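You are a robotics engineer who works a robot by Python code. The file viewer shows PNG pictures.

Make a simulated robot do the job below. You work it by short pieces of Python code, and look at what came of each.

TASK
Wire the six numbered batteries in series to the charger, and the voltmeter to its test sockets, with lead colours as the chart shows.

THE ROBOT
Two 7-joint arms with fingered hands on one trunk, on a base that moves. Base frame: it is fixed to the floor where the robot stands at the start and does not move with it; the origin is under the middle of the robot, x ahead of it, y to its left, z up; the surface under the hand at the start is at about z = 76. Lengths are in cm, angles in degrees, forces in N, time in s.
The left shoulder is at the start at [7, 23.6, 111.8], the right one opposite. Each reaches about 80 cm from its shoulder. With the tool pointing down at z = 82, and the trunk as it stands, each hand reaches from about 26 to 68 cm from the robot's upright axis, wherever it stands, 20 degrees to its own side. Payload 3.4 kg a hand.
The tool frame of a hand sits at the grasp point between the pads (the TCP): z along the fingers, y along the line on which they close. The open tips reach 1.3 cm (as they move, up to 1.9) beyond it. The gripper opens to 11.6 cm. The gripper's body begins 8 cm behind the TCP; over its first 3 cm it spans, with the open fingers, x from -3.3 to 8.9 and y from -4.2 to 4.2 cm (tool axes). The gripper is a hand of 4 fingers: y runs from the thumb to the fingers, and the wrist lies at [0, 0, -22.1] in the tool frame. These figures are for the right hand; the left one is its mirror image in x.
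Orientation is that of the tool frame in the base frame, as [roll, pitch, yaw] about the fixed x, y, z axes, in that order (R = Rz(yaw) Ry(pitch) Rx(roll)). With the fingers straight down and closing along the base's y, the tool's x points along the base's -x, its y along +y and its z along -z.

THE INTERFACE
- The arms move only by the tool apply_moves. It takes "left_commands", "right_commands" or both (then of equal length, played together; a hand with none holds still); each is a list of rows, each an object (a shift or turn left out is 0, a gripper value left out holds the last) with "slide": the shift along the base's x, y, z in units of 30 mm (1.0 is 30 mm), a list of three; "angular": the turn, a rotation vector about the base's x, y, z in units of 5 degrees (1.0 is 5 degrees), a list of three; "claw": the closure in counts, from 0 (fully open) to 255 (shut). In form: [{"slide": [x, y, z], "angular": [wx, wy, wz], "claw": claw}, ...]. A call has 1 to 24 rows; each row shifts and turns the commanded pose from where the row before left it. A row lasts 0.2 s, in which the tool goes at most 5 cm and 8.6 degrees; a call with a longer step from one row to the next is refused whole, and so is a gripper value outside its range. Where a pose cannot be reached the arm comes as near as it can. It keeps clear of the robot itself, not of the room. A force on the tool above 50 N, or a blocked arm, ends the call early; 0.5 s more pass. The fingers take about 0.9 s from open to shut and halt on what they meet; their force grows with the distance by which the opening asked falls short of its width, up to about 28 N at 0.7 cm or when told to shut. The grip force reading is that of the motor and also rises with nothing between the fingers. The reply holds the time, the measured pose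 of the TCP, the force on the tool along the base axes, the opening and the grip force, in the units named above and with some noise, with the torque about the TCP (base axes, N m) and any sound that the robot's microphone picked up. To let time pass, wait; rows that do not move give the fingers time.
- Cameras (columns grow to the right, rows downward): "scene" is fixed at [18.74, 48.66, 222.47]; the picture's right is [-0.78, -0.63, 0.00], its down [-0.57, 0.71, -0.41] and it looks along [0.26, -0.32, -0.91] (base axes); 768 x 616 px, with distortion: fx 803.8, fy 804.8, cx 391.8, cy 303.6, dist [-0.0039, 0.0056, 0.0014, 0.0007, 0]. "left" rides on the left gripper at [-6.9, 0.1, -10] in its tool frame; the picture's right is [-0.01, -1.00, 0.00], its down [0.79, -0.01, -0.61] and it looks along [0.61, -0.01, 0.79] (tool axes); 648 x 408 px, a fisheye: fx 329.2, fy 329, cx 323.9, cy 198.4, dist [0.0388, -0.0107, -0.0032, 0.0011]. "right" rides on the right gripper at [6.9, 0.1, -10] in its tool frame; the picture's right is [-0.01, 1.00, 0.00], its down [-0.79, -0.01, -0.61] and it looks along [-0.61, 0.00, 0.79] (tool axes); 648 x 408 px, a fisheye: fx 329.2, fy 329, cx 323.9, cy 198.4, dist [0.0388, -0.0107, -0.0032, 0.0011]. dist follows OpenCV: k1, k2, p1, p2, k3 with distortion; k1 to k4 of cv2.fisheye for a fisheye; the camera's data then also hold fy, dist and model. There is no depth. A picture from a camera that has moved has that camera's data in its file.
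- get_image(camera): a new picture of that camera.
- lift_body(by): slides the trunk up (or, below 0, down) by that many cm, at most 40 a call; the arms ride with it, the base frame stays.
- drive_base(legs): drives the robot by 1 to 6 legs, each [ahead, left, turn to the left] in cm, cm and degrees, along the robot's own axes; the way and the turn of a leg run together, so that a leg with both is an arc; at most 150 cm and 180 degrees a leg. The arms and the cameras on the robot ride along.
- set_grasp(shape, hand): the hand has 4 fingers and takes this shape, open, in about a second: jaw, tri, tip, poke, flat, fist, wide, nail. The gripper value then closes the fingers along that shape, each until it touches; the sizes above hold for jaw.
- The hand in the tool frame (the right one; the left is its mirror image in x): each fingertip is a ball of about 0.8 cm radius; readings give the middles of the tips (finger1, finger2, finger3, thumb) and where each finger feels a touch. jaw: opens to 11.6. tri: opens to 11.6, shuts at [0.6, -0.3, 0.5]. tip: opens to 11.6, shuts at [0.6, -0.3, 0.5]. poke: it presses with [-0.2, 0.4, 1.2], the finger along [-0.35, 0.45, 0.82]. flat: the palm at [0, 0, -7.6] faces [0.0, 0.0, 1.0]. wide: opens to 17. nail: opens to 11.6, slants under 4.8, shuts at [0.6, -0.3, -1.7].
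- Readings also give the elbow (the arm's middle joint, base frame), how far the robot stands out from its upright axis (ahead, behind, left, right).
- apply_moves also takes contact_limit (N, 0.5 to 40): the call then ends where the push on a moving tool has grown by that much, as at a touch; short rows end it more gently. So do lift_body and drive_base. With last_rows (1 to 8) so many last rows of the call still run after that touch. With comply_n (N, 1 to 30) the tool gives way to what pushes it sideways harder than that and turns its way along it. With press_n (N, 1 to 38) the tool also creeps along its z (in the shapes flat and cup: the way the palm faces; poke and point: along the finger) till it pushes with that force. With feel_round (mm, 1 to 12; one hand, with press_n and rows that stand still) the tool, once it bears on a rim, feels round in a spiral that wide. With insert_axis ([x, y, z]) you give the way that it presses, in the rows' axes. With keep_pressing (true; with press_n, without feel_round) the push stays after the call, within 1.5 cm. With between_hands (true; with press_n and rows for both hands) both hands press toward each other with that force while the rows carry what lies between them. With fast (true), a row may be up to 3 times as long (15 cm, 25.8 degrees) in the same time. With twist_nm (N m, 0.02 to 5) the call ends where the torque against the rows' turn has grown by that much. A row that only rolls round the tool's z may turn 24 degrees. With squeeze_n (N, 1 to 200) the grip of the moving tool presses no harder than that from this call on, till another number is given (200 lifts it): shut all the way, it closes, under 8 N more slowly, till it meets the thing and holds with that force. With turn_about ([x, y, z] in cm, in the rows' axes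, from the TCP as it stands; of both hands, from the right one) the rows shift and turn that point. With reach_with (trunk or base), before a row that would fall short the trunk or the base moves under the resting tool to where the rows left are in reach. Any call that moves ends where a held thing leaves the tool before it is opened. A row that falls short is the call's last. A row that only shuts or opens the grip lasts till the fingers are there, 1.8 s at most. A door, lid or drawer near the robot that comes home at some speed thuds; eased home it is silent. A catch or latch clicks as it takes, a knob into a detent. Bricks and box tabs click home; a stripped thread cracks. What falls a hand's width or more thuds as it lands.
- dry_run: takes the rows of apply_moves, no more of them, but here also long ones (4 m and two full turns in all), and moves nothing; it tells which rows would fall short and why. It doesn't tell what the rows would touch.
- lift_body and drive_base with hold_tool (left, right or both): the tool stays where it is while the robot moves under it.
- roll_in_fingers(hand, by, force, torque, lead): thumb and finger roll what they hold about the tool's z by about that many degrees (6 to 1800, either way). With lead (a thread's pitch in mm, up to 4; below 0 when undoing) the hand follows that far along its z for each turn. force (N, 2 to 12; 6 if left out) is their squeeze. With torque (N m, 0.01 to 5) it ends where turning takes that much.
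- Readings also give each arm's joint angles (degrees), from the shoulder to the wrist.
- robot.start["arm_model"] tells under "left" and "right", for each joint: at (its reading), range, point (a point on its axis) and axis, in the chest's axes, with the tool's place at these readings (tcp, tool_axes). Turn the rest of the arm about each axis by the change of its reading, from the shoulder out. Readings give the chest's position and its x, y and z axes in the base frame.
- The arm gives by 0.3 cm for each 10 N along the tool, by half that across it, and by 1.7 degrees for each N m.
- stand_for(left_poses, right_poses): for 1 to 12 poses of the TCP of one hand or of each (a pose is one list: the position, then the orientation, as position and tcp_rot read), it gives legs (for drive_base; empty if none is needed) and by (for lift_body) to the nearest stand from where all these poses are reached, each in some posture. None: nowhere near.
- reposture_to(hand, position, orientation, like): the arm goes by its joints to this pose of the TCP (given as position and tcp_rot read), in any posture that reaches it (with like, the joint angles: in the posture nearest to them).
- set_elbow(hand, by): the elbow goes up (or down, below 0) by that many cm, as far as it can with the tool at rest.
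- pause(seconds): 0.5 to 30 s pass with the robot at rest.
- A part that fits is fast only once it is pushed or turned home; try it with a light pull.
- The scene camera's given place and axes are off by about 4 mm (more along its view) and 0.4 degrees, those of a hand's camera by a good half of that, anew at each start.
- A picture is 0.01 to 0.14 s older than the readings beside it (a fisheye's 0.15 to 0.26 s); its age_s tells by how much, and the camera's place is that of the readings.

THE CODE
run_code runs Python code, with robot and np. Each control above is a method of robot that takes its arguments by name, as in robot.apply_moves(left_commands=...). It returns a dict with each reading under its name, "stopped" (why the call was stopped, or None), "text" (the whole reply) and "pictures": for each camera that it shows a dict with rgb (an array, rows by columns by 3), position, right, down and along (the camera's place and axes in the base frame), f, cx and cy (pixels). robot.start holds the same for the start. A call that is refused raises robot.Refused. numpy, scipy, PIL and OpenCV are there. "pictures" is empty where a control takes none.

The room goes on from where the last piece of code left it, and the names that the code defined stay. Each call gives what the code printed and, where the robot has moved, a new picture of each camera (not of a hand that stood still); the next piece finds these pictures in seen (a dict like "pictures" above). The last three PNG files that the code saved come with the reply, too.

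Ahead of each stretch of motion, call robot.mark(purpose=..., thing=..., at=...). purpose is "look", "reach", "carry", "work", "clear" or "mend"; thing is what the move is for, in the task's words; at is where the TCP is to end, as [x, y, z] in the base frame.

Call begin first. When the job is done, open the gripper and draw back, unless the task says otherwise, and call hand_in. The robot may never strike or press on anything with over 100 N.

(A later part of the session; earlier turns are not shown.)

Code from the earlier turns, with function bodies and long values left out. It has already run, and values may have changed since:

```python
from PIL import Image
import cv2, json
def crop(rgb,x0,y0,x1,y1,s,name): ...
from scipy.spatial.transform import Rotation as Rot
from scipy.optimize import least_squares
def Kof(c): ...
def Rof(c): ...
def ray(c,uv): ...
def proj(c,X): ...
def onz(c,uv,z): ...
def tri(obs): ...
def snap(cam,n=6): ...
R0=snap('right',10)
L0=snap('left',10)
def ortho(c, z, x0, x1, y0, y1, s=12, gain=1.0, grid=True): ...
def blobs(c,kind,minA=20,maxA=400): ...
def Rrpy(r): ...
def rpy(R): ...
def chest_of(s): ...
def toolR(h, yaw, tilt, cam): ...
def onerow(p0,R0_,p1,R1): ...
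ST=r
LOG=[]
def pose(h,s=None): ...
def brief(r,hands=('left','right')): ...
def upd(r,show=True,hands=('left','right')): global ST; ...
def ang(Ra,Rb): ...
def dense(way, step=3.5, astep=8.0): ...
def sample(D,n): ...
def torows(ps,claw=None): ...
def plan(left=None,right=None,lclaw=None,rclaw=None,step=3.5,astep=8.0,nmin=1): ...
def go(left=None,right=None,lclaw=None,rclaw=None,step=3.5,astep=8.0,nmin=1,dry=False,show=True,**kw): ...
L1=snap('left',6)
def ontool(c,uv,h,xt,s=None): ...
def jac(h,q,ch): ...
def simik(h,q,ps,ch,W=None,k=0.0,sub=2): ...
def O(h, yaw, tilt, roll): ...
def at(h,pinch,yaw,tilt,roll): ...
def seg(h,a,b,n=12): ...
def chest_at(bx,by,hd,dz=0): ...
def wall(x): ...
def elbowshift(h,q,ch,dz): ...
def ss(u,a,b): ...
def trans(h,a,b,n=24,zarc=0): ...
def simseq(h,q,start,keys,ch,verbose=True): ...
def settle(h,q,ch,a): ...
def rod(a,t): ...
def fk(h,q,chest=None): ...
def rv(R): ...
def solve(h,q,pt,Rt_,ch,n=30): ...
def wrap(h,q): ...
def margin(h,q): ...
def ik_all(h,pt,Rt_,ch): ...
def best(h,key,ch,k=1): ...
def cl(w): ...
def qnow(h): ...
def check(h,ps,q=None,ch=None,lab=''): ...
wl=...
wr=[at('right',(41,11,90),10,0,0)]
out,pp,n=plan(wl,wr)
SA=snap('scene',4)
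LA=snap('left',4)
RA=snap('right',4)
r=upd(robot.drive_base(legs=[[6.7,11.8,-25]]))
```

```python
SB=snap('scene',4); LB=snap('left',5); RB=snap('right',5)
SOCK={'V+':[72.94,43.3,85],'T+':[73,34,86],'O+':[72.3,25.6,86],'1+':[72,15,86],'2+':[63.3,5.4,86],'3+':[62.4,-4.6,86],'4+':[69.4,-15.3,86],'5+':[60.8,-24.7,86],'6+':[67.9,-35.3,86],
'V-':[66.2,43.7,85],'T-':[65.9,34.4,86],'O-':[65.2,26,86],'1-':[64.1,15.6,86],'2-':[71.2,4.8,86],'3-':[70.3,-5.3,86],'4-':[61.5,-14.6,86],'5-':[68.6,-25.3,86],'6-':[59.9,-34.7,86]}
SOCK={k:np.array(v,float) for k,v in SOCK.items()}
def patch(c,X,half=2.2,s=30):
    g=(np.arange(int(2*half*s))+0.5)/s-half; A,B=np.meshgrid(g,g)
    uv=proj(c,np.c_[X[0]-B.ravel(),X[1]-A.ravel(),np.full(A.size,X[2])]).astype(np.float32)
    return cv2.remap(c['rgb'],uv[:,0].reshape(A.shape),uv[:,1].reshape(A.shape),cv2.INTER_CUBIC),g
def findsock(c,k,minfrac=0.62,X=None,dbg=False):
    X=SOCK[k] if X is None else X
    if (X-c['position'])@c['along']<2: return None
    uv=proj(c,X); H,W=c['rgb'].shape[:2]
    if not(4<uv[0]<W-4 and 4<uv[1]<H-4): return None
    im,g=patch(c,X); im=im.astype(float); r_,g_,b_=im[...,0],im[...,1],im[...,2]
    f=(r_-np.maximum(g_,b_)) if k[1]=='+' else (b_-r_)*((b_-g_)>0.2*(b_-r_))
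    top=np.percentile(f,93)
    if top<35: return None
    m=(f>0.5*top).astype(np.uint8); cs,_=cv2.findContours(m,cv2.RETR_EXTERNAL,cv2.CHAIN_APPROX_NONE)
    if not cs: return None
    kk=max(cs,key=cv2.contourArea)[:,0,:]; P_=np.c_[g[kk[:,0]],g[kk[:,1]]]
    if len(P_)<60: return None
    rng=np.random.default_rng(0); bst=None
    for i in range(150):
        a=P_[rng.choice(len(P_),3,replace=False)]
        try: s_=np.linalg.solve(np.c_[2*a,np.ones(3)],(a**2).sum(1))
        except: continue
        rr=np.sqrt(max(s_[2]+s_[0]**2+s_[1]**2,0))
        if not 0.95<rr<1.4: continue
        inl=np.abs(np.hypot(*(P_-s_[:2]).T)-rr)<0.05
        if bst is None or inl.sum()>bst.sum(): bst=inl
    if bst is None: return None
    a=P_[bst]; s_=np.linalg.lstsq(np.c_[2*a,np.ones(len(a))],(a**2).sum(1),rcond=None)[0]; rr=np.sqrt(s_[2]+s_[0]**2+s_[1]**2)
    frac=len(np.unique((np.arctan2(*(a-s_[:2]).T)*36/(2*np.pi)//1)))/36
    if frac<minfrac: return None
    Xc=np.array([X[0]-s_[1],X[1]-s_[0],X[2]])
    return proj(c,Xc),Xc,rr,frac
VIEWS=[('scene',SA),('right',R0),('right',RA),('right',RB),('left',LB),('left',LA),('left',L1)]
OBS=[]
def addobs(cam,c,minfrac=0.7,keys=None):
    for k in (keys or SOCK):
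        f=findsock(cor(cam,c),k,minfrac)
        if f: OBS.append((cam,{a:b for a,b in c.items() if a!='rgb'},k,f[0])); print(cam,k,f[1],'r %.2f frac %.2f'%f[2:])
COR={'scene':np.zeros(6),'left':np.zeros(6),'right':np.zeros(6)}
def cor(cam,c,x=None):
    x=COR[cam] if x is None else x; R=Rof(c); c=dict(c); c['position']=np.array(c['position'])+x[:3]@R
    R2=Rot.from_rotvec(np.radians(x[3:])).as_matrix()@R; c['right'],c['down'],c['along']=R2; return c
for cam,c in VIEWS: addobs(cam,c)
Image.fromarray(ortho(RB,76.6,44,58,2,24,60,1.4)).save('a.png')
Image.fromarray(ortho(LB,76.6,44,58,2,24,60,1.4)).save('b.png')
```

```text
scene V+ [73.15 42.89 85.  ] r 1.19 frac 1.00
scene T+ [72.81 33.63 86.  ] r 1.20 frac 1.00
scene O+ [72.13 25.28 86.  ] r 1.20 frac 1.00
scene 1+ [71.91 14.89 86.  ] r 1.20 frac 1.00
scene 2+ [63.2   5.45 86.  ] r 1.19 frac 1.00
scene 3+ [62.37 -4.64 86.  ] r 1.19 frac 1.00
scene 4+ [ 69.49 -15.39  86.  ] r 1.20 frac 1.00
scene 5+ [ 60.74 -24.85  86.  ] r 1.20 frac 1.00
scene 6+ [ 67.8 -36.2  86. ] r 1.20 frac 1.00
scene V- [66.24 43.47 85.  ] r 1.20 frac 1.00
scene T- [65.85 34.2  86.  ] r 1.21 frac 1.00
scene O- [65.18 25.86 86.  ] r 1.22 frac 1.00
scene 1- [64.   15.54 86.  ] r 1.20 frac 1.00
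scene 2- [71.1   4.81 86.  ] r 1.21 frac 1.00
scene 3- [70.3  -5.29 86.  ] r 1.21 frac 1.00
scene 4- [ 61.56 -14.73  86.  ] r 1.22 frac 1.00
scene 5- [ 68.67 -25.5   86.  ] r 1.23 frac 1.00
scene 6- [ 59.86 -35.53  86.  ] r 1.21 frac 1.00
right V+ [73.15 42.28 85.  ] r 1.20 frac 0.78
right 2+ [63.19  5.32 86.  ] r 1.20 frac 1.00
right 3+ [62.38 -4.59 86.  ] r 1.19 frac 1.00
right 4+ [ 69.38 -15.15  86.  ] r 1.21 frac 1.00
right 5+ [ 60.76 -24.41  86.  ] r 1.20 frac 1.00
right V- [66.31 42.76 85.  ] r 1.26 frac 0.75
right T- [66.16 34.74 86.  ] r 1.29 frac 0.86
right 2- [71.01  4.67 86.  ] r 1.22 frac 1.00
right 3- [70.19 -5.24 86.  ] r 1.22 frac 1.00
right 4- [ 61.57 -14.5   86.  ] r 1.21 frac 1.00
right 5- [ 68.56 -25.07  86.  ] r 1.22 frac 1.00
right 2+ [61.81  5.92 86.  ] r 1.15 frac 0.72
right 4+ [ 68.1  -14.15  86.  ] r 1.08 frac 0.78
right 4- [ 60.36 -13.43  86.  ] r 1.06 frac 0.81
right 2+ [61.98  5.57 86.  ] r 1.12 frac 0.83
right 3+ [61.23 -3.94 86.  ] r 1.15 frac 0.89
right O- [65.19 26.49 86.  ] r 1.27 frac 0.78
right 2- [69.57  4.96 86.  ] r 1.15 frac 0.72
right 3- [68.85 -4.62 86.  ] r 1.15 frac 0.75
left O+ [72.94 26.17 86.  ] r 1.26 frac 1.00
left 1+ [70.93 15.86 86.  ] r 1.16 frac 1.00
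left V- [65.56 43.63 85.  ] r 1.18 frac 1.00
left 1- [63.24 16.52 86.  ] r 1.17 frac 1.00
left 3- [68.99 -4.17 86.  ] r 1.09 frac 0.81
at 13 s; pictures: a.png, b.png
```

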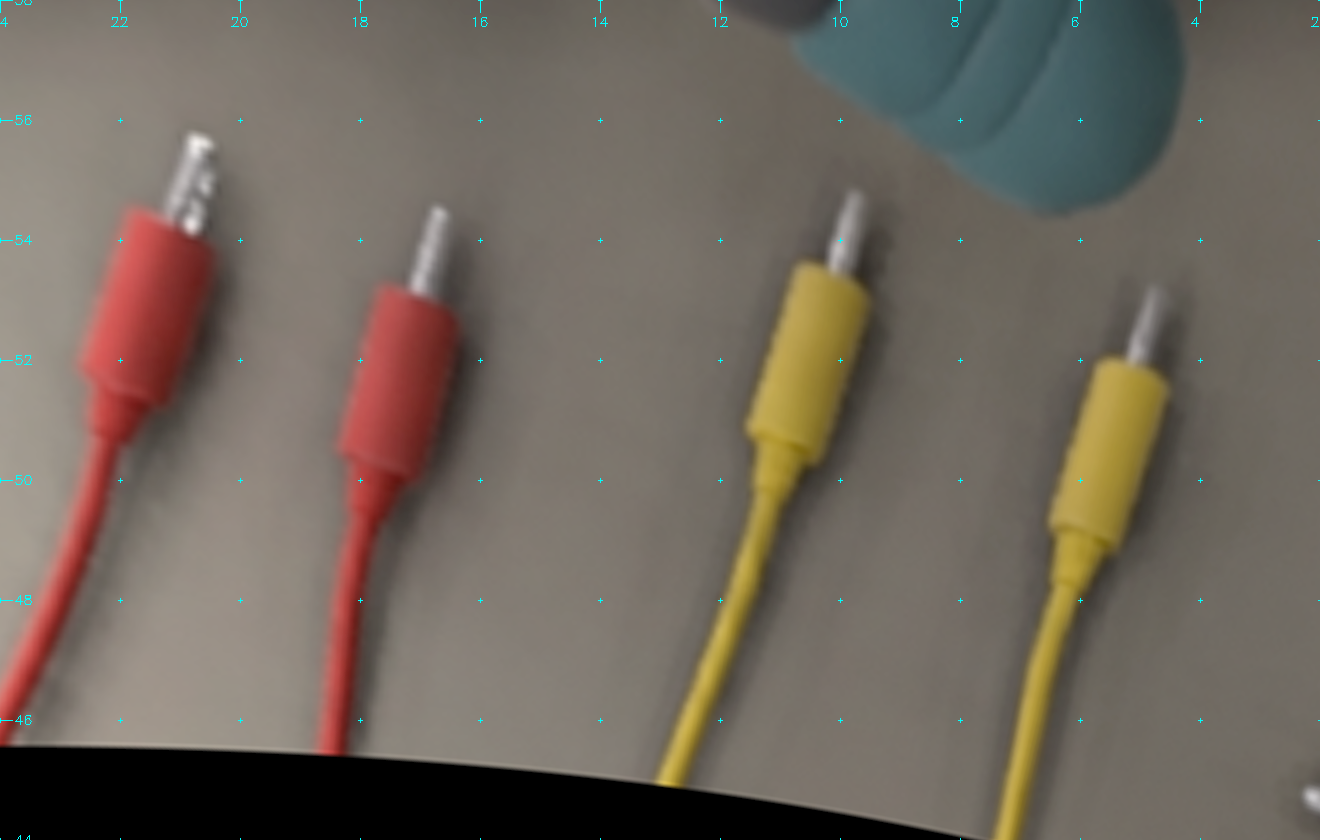

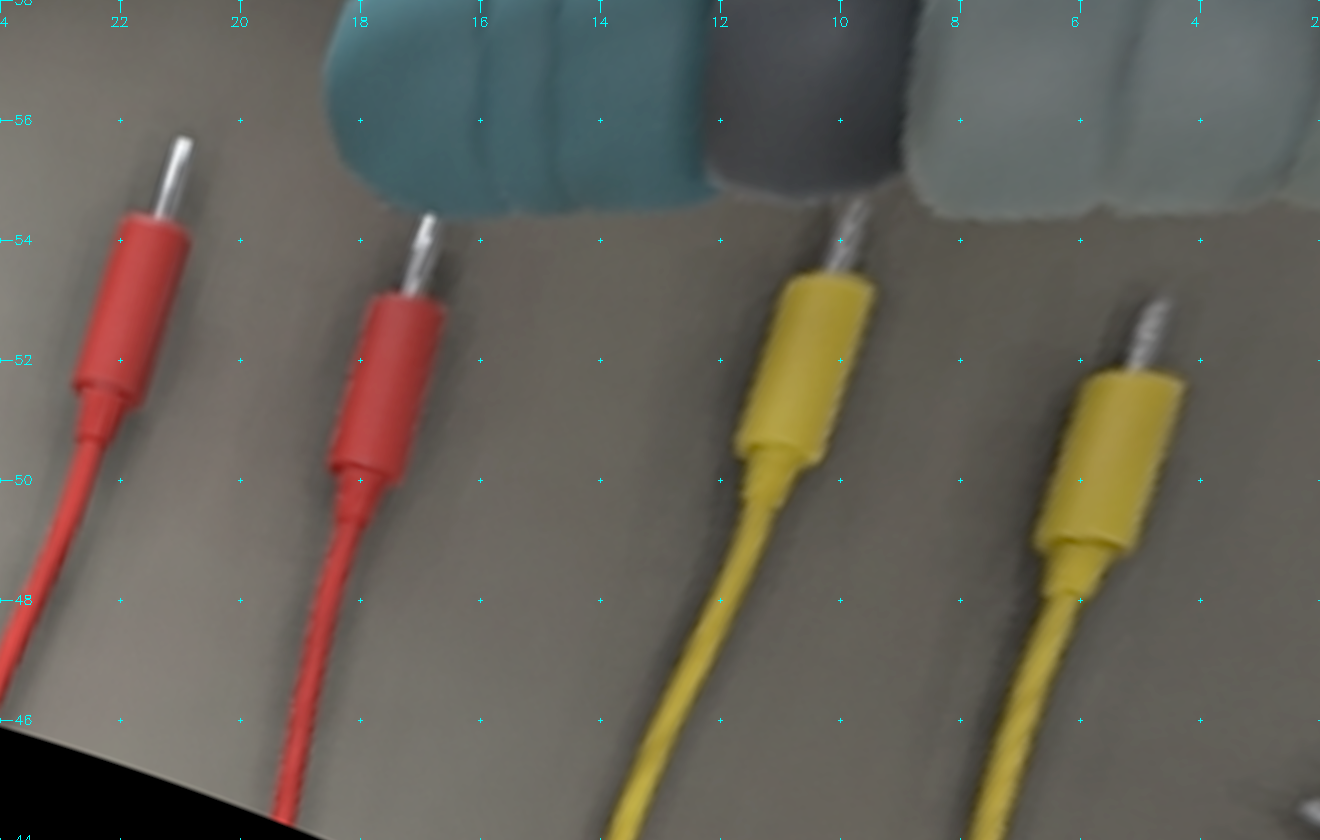

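```python
PTS={}
def addman(cam,c,k,uvo,z,x1=58,y1=24,s=60):
    X=np.array([x1-uvo[1]/s,y1-uvo[0]/s,z]); PTS.setdefault(k,X); OBS.append((cam,{a:b for a,b in c.items() if a!='rgb'},k,proj(c,X)))
for cam,c,z,L_ in [('left',L1,76.7,[(167,132),(413,206),(838,191),(1144,287)]),('right',RB,76.6,[(201,135),(440,206),(856,190),(1158,286)]),('left',LB,76.6,[(183,138),(429,214),(860,200),(1160,297)])]:
    for k,uv in zip(['tRL','tRR','tYL','tYR'],L_): addman(cam,c,k,uv,z)
# fingertip balls tie the cameras to the tools
def ball(c,uv0,dbg=None):
    pass
VPOSE={}
def BA(verbose=True):
    keys=list(SOCK)+list(PTS); X0=np.array([SOCK.get(k,PTS.get(k)) for k in keys]); cams=['scene','left','right']
    vid={}
    for cam,c,k,uv in OBS: vid.setdefault((cam,tuple(np.round(c['position'],3))),len(vid))
    nv=len(vid); groups={}
    for cam,c,k,uv in OBS: groups.setdefault(vid[(cam,tuple(np.round(c['position'],3)))],(cam,c,[],[])); g=groups[vid[(cam,tuple(np.round(c['position'],3)))]]; g[2].append(keys.index(k)); g[3].append(uv)
    bat=[i for i,k in enumerate(keys) if k in SOCK and k[0] in '123456']; chg=[i for i,k in enumerate(keys) if k in SOCK and k[0] in 'TO']; vm=[i for i,k in enumerate(keys) if k in SOCK and k[0]=='V']; tips=[i for i,k in enumerate(keys) if k[0]=='t']
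    def res(x,split=False):
        C=x[:18].reshape(3,6); V=x[18:18+6*nv].reshape(nv,6); X=x[18+6*nv:].reshape(-1,3); r=[];ro=[]
        for v,(cam,c,ii,uv) in groups.items():
            e=proj(cor(cam,c,C[cams.index(cam)]+V[v]),X[ii])-np.array(uv); ro.append((cam,[keys[i] for i in ii],e)); r.append(e.ravel()/(0.15 if cam=='scene' else 0.5))
            r.append(V[v]/(np.array([.04,.04,.04,.08,.08,.08]) if cam!='scene' else 1e-3))
        r+= [C[0]/[.4,.4,.8,.4,.4,.4],C[1]/[.22,.22,.3,.25,.25,.25],C[2]/[.22,.22,.3,.25,.25,.25]]
        for g in (bat,chg,vm,tips): r.append((X[g,2]-X[g,2].mean())/0.02)
        r.append(((X-X0)/5).ravel())
        for f in EXTRA: r.append(np.atleast_1d(f(C,dict(zip(keys,X)))))
        return ro if split else np.concatenate(r)
    x0=np.r_[np.concatenate([COR[c] for c in cams]),np.zeros(6*nv),X0.ravel()]
    s=least_squares(res,x0,loss='soft_l1',f_scale=2,max_nfev=30); x=s.x
    for i,c in enumerate(cams): COR[c]=x[6*i:6*i+6]
    X=x[18+6*nv:].reshape(-1,3)
    for k,v in zip(keys,X): (SOCK if k in SOCK else PTS)[k]=v
    if verbose:
        print(COR); print({k:v.round(2).tolist() for k,v in SOCK.items()}); print({k:v.round(2).tolist() for k,v in PTS.items()})
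        for cam,ks,e in res(x,True): print(cam,len(ks),'rms %.2f max %.2f'%(np.sqrt((e**2).mean()),np.abs(e).max()),ks[np.abs(e).max(1).argmax()])
EXTRA=[]
BA()
OBS=[o for o in OBS if o[2] in PTS]
import io,contextlib
with contextlib.redirect_stdout(io.StringIO()):
    for cam,c in VIEWS: addobs(cam,c)
BA()
```

```text
{'scene': array([-0.02,  0.08, -0.21,  0.22,  0.12, -0.05]), 'left': array([-0.09,  0.03,  0.3 , -0.06, -0.21,  0.06]), 'right': array([ 0.28,  0.08, -0.22, -0.41, -0.17, -0.04])}
{'V+': [73.28, 43.62, 84.37], 'T+': [72.54, 34.41, 86.32], 'O+': [71.86, 26.08, 86.32], '1+': [72.01, 15.48, 85.31], '2+': [63.24, 6.01, 85.3], '3+': [62.4, -4.12, 85.3], '4+': [69.53, -14.89, 85.31], '5+': [60.75, -24.35, 85.31], '6+': [67.8, -35.72, 85.31], 'V-': [66.34, 44.2, 84.37], 'T-': [65.6, 34.97, 86.32], 'O-': [64.91, 26.66, 86.32], '1-': [64.06, 16.14, 85.31], '2-': [71.18, 5.35, 85.31], '3-': [70.36, -4.77, 85.31], '4-': [61.58, -14.24, 85.31], '5-': [68.69, -25.01, 85.31], '6-': [59.84, -35.06, 85.31]}
{'tRL': [55.54, 20.99, 76.98], 'tRR': [54.34, 17.0, 76.98], 'tYL': [54.59, 10.1, 76.99], 'tYR': [53.04, 5.14, 76.98]}
scene 18 rms 0.02 max 0.05 O-
right 11 rms 0.11 max 0.20 5+
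right 3 rms 0.18 max 0.32 2+
right 9 rms 0.14 max 0.25 tYL
left 8 rms 0.20 max 0.60 tYL
left 1 rms 0.20 max 0.28 3-
left 4 rms 0.12 max 0.20 tYR
{'scene': array([-0.04,  0.13, -0.25,  0.2 ,  0.12, -0.05]), 'left': array([-0.04,  0.01,  0.26,  0.01, -0.05,  0.07]), 'right': array([ 0.32,  0.07, -0.29, -0.36, -0.1 , -0.06])}
{'V+': [73.3, 43.64, 84.34], 'T+': [72.53, 34.43, 86.36], 'O+': [71.85, 26.09, 86.36], '1+': [72.01, 15.49, 85.33], '2+': [63.24, 6.02, 85.33], '3+': [62.41, -4.11, 85.33], '4+': [69.54, -14.88, 85.33], '5+': [60.75, -24.36, 85.33], '6+': [67.81, -35.72, 85.33], 'V-': [66.35, 44.21, 84.34], 'T-': [65.59, 34.99, 86.36], 'O-': [64.9, 26.68, 86.36], '1-': [64.06, 16.15, 85.33], '2-': [71.19, 5.36, 85.33], '3-': [70.36, -4.76, 85.33], '4-': [61.58, -14.23, 85.33], '5-': [68.7, -25.01, 85.33], '6-': [59.84, -35.06, 85.33]}
{'tRL': [55.53, 21.0, 77.03], 'tRR': [54.33, 17.01, 77.03], 'tYL': [54.58, 10.11, 77.04], 'tYR': [53.02, 5.16, 77.03]}
left 4 rms 0.10 max 0.17 tYR
right 9 rms 0.18 max 0.42 O-
left 8 rms 0.19 max 0.61 tYL
scene 18 rms 0.02 max 0.10 O-
right 9 rms 0.10 max 0.19 T-
right 1 rms 0.12 max 0.18 2+
at 13 s; pictures: none, as the robot has not moved
```

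```python
from scipy.ndimage import map_coordinates
PR,PL,PINL=0.6,2.9,1.45
TAB=76.42
def cmap(rgb,col):
    im=rgb.astype(float); r,g,b=im[...,0],im[...,1],im[...,2]
    return {'y':(r+g)/2-b,'r':r-(g+b)/2,'g':g-(r+b)/2-np.maximum(b-r,0)*0.5,'b':b-(r+g)/2-np.maximum(g-r,0)*0.5,'w':np.minimum(np.minimum(r,g),b)}[col]
def basis(a):
    e=np.cross(a,[0,0,1.]) if abs(a[2])<0.9 else np.cross(a,[1.,0,0]); e/=np.linalg.norm(e); return e,np.cross(a,e)
def sil(c,F,a,r=None,L=None):
    # silhouette points (3D), their inner neighbours, and tags
    r=r or PR; L=L or PL
    o=np.array(c['position'])-F; h_=o@a; e1=o-h_*a; d=np.linalg.norm(e1); e1/=d; e2=np.cross(a,e1); t0=np.arccos(r/d)
    P_=[];T=[];tag=[]
    for sg in (1,-1):
        n=np.cos(t0)*e1+sg*np.sin(t0)*e2
        for t in np.linspace(0.15,L-0.15,12): P_.append(F-a*t+r*n); T.append(a); tag.append(0)
    for end,t,tg in ((1,0,1),(-1,L,2)):
        facing=(h_+t)*end>0
        th=np.linspace(t0+0.25,2*np.pi-t0-0.25,10) if facing else np.linspace(-t0+0.25,t0-0.25,10)
        for u in th:
            w=abs(np.sin(u))*r
            if end==-1 and not facing and w<0.45: continue
            if end==-1 and facing and w<0.42: continue
            if end==1 and facing and w<0.25: continue
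            P_.append(F-a*t+r*(np.cos(u)*e1+np.sin(u)*e2)); T.append(-np.sin(u)*e1+np.cos(u)*e2); tag.append(tg)
    return np.array(P_),np.array(T),np.array(tag)
def occl(c,X,balls):
    o=np.array(c['position']); d=X-o; D=np.linalg.norm(d,axis=1); d=d/D[:,None]; m=np.zeros(len(X),bool)
    for b,rb in balls:
        t=d@(b-o); m|=(np.linalg.norm(o+d*t[:,None]-b,axis=1)<rb)&(t<D+1.0)&(t>0)
    return m
def handballs(h,s=None):
    s=s or ST; p,R=pose(h,s); B=[]
    for t in np.array(s[h+'_fingertips']):
        sg=np.sign(t[1]) ; kn=np.array([t[0],sg*(abs(t[1])+(4.3 if t[2]<-1 else 3.0)),-4.4]); bs=np.array([t[0],sg*2.8,-8.3])
        for u in np.linspace(0,1,9): B.append((p+R@(t+(kn-t)*u),0.92+0.25*u))
        for u in np.linspace(0,1,5): B.append((p+R@(kn+(bs-kn)*u),1.3))
    return B
def edges(c,M,F,a,W,balls):
    P_,T,tag=sil(c,F,a); uv=proj(c,P_); t2=proj(c,P_+0.01*T)-uv; n=np.c_[-t2[:,1],t2[:,0]]; n/=np.linalg.norm(n,axis=1)[:,None]+1e-9
    n*=np.sign(((uv-proj(c,F-a*PL/2))*n).sum(1))[:,None]
    s=np.arange(-W,W+0.01,0.25); Q=uv[:,None,:]+s[None,:,None]*n[:,None,:]
    prof=map_coordinates(M,[Q[...,1],Q[...,0]],order=1,mode='nearest'); g=-(prof[:,4:]-prof[:,:-4]); sm=s[2:-2]
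    i=g.argmax(1); gm=g.max(1); off=np.array([ (sm*np.clip(g[k]-0.5*gm[k],0,None)*(abs(sm-sm[i[k]])<2)).sum()/max((np.clip(g[k]-0.5*gm[k],0,None)*(abs(sm-sm[i[k]])<2)).sum(),1e-9) for k in range(len(g))])
    H,Wd=M.shape; ok=(~occl(c,P_,balls))&(uv[:,0]>2)&(uv[:,0]<Wd-3)&(uv[:,1]>2)&(uv[:,1]<H-3)
    if ok.any(): ok&=gm>0.2*np.percentile(gm[ok],75)
    return P_[ok],uv[ok]+off[ok,None]*n[ok],n[ok],tag[ok]
def fitplug(views,col,x0,topose,prior=None,Ws=(9,6,4,3,2.5),balls=()):
    x=np.array(x0,float); Ms=[cmap(c['rgb'],col) for c in views]
    for W in Ws:
        F,a=topose(x); E=[edges(c,M,F,a,W if c['model']=='fisheye' else min(W,2.5),balls) for c,M in zip(views,Ms)]
        def res(y):
            F2,a2=topose(y); Rr=Rot.align_vectors([a2],[a])[0].as_matrix(); r=[]
            for c,(P_,uv,n,tag) in zip(views,E):
                if len(P_): r.append(((proj(c,(P_-F)@Rr.T+F2).reshape(-1,2)-uv)*n).sum(1)/0.6)
            if prior is not None: r.append(prior(y))
            return np.concatenate(r)
        s=least_squares(res,x,loss='cauchy',f_scale=max(W/3,1),diff_step=None,x_scale=1.0); x=s.x
    return x,E,s
def overlay(c,F,a,E=None,name=None,s=6,half=55,extra=(),gain=1.3):
    u0=proj(c,F-a*0.8); x0=int(u0[0]-half); y0=int(u0[1]-half)
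    A=np.array([[s,0,(-x0+0.5)*s-0.5],[0,s,(-y0+0.5)*s-0.5]],float)
    im=cv2.warpAffine((255*(c['rgb']/255.)**(1/gain)).astype(np.uint8),A,(2*half*s,2*half*s),flags=cv2.INTER_CUBIC)
    f=lambda uv:tuple(int(round(v)) for v in A@np.r_[uv,1])
    for uv in proj(c,sil(c,F,a)[0]): cv2.circle(im,f(uv),2,(255,0,255),-1)
    if E is not None:
        for uv in E[1]: cv2.circle(im,f(uv),1,(0,255,255),-1)
    cv2.drawMarker(im,f(proj(c,F+a*PINL)),(0,255,0),0,10,1)
    for X in extra: cv2.drawMarker(im,f(proj(c,X)),(255,255,255),1,10,1)
    if name: Image.fromarray(im).save(name)
    return im
def flat(y,z=None): return np.array([y[0],y[1],(z or TAB+PR)]),np.array([np.cos(np.radians(y[2])),np.sin(np.radians(y[2])),0])
def lying(views,col,x0,name='a.png',balls=(),half=45):
    x,E,s=fitplug(views,col,x0,flat,prior=lambda y:(y-np.array(x0))/[2,2,30],balls=balls); F,a=flat(x)
    print('plug face',F,'heading %.1f'%x[2],'n',[len(e[0]) for e in E],'rms %.2f'%(0.6*np.sqrt(np.mean(s.fun**2))))
    im=np.hstack([overlay(c,F,a,e,half=half) for c,e in zip(views,E)])
    if name: Image.fromarray(im).save(name)
    return x
cR,cL,cL1=cor('right',RB),cor('left',LB),cor('left',L1)
A1=lying([cR,cL],'y',[51.7,5.5,-14],'a.png'); B1=lying([cR,cL,cL1],'y',[53.3,10.5,-16],'b.png')
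print(lying([cR],'y',A1,None),lying([cL],'y',A1,None))
```

```text
plug face [51.52  5.57 77.02] heading -17.2 n [38, 38] rms 0.67
plug face [53.05 10.56 77.02] heading -17.0 n [38, 38, 38] rms 0.64
plug face [51.44  5.57 77.02] heading -17.4 n [38] rms 0.49
plug face [51.55  5.63 77.02] heading -17.5 n [38] rms 0.49
[ 51.44   5.57 -17.44] [ 51.55   5.63 -17.51]
at 13 s; pictures: a.png, b.png
```

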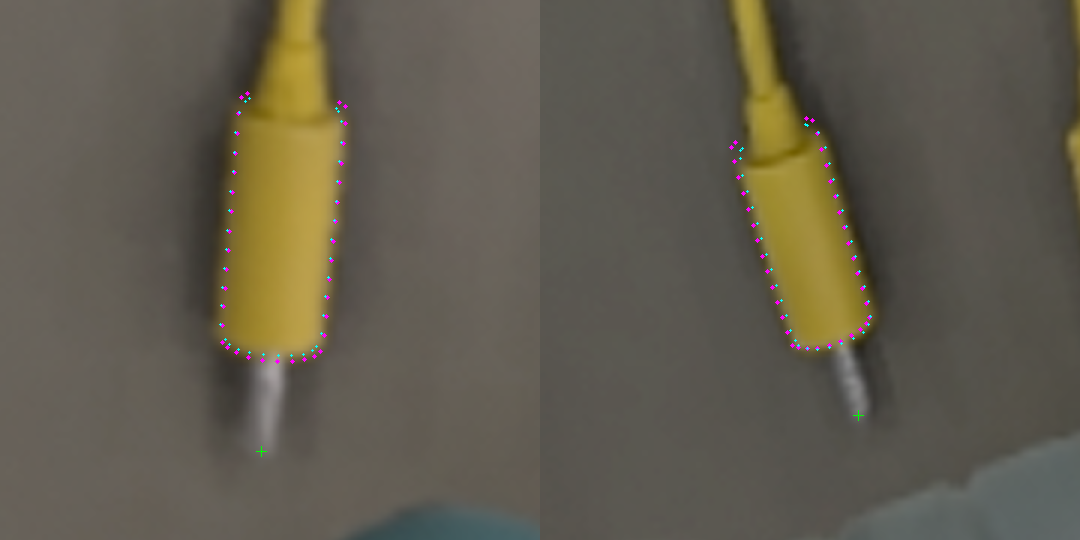

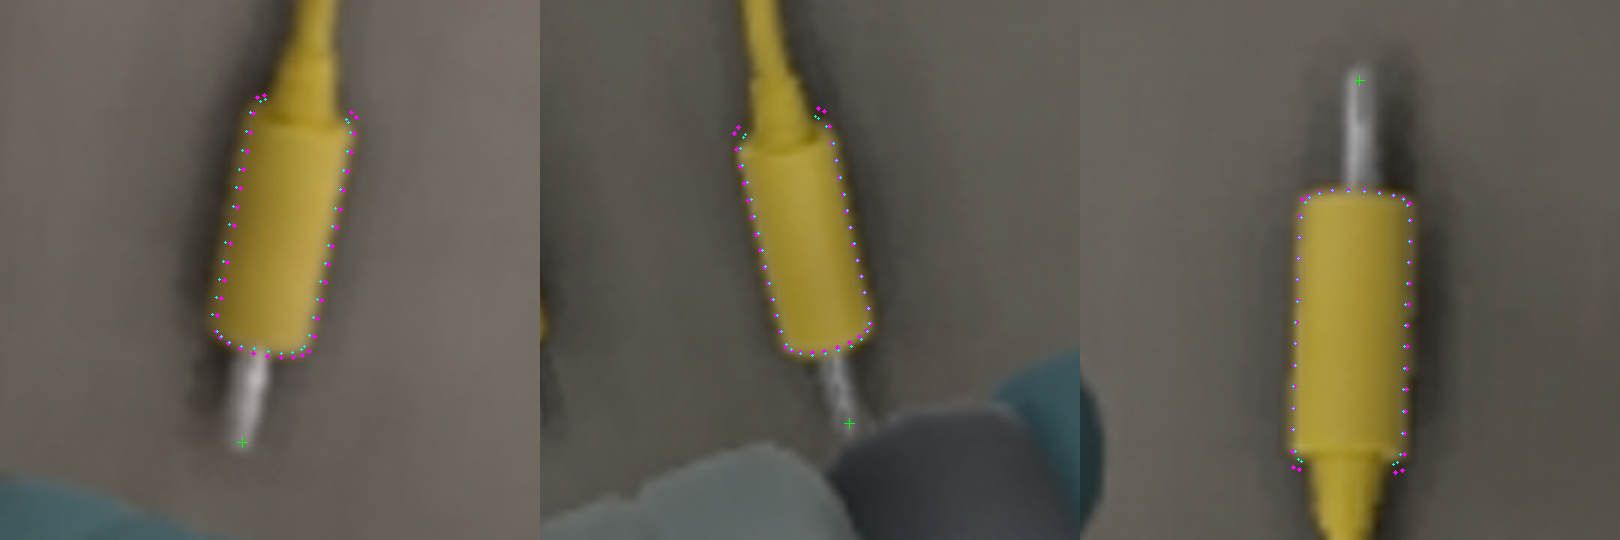

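```python
PL,PINL=2.78,1.6
A1=lying([cR],'y',A1,None)
GD=2.05
def pinchpt(x,dz=0): F,a=flat(x); P_=F-a*GD; P_[2]=TAB+0.8+dz; return P_
def pickway(h,x,hi=3.0,lo=0.5): return [at(h,pinchpt(x,hi),x[2],0,0),at(h,pinchpt(x,lo),x[2],0,0)]
w=pickway('right',A1); out,pp,n=plan(right=w); check('right',pp['right'])
robot.mark(purpose='reach',thing='yellow lead, plug for battery 6 plus',at=w[-1][0].round(1).tolist())
r=go(right=w,rclaw=cl(2.3),step=2.2)
print('target',w[-1][0])
RC=snap('right',3); x=lying([cor('right',RC)],'y',A1,'a.png',balls=handballs('right'),half=70)
p,R=pose('right'); F,a=flat(x); print('face in tool',R.T@(F-p),R.T@a)
```

```text
plug face [51.45  5.57 77.02] heading -17.4 n [38] rms 0.30
 right q [  83  -10 -108   77   87  -72   -8] elb [ 32. -18. 108.] elb zmin 108 wall(elb,wrist) 22.0 47.7 wrist zmin 98 margin 13 err 0.0 dq 3
t 14.4 stopped: None
  right p [47.92, 6.89, 75.81] rot [179.9, 0.1, 162.8] F [-0.3, -0.2, 0.0] T [0.01, -0.04, 0.02] w 2.3 gf 0.0
     q [82.6, -10.6, -108.2, 76.8, 86.4, -71.8, -8.6] elb [32.6, -17.69, 107.68] tips [[1.9, 1.98, -1.69], [-1.91, 1.97, -1.71], [-1.93, -1.99, -1.67], [1.92, -1.94, -1.72]]
    right joints allow a turn about the tool's z of: [180.0, -160.0]
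    stands out: [41.3, 26.3, 57.5, 29.6]
    chest position: [9.61, 10.4, 111.96]
target [47.68  6.75 76.02]
plug face [51.25  5.85 77.02] heading -17.1 n [38] rms 0.60
face in tool [-3.49 -0.01 -1.2 ] [-1.  0.  0.]
at 14 s; pictures: scene, right, a.png
```

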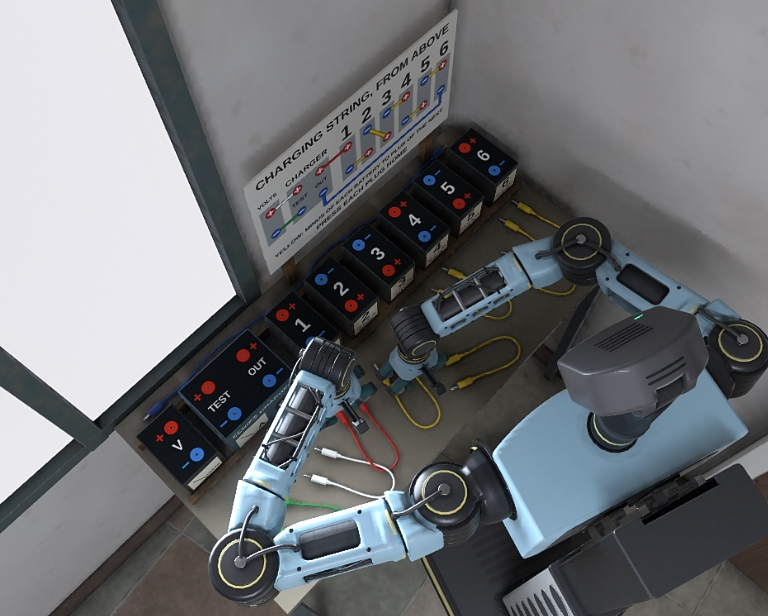

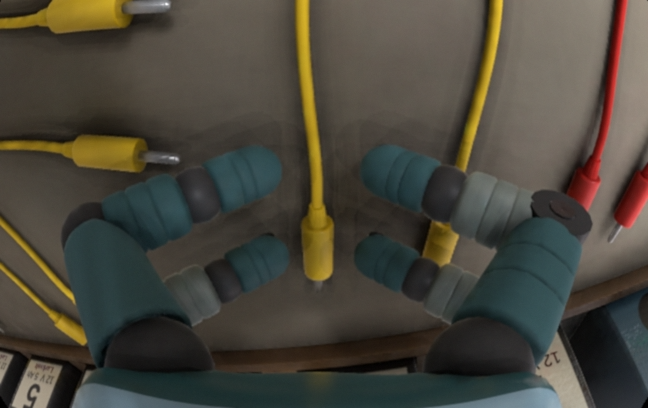

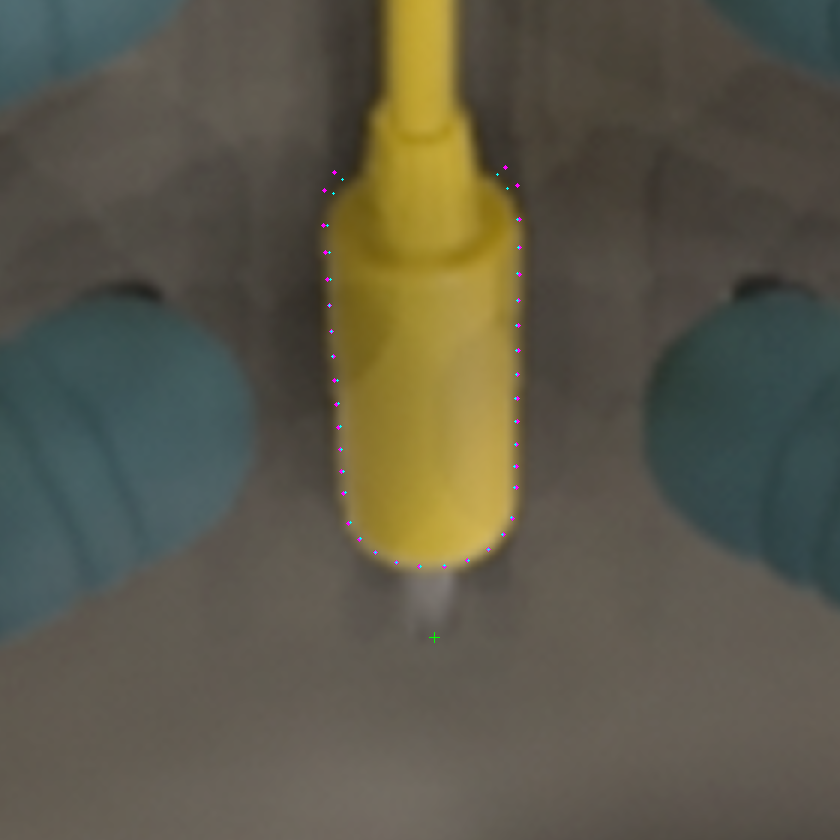

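```python
for i in range(3):
    c=robot.get_image(camera='right')['pictures']['right']; print(c['position'],c['along'],c['right'],c['age_s'])
    x,E,s=fitplug([cor('right',c)],'y',[51.3,5.8,-17,77.0],lambda y:flat(y,y[3]),balls=handballs('right')); print(x,np.sqrt(np.mean(s.fun**2)))
p,R=pose('right'); print(p+R@np.array([6.9,0.1,-10]))
print(RB['position'],pose('right',LOG[-2])[0]+pose('right',LOG[-2])[1]@np.array([6.9,0.1,-10]))
cc=cor('right',c)
Image.fromarray(ortho(cc,77.02,36,58,-4,20,50,1.4)).save('a.png')
Image.fromarray(ortho(cR,77.02,36,58,-4,20,50,1.4)).save('b.png')
for t in ST['right_fingertips']: print(proj(cc,p+R@np.array(t)))
im=cv2.resize(c['rgb'],None,fx=3,fy=3,interpolation=cv2.INTER_CUBIC)
for t in ST['right_fingertips']:
    X=p+R@np.array(t); d=X-cc['position']; D=np.linalg.norm(d); e1,e2=basis(d/D)
    for u in np.linspace(0,6.28,40):
        uv=proj(cc,X+0.8*(np.cos(u)*e1+np.sin(u)*e2)); cv2.circle(im,tuple(((uv+0.5)*3-0.5).round().astype(int).tolist()),1,(255,0,255),-1)
Image.fromarray(im[380:950,550:1400]).resize((1700,1140)).save('c.png')
```

```text
[41.25  8.91 85.85] [ 0.58 -0.18 -0.79] [0.3  0.95 0.  ] 0.253
[ 51.6    5.73 -17.33  76.74] 0.5509649219306323
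[41.25  8.91 85.85] [ 0.58 -0.18 -0.79] [0.3  0.95 0.  ] 0.253
[ 51.63   5.72 -17.28  76.71] 0.5321162299223627
[41.25  8.91 85.85] [ 0.58 -0.18 -0.79] [0.3  0.95 0.  ] 0.253
[ 51.64   5.72 -17.19  76.7 ] 0.512181681229803
[41.34  9.01 85.8 ]
[42.07  5.25 98.33] [42.2   5.33 98.44]
[379.55 163.76]
[369.58 251.11]
[265.28 251.04]
[252.27 164.65]
at 14 s; pictures: a.png, b.png, c.png
```

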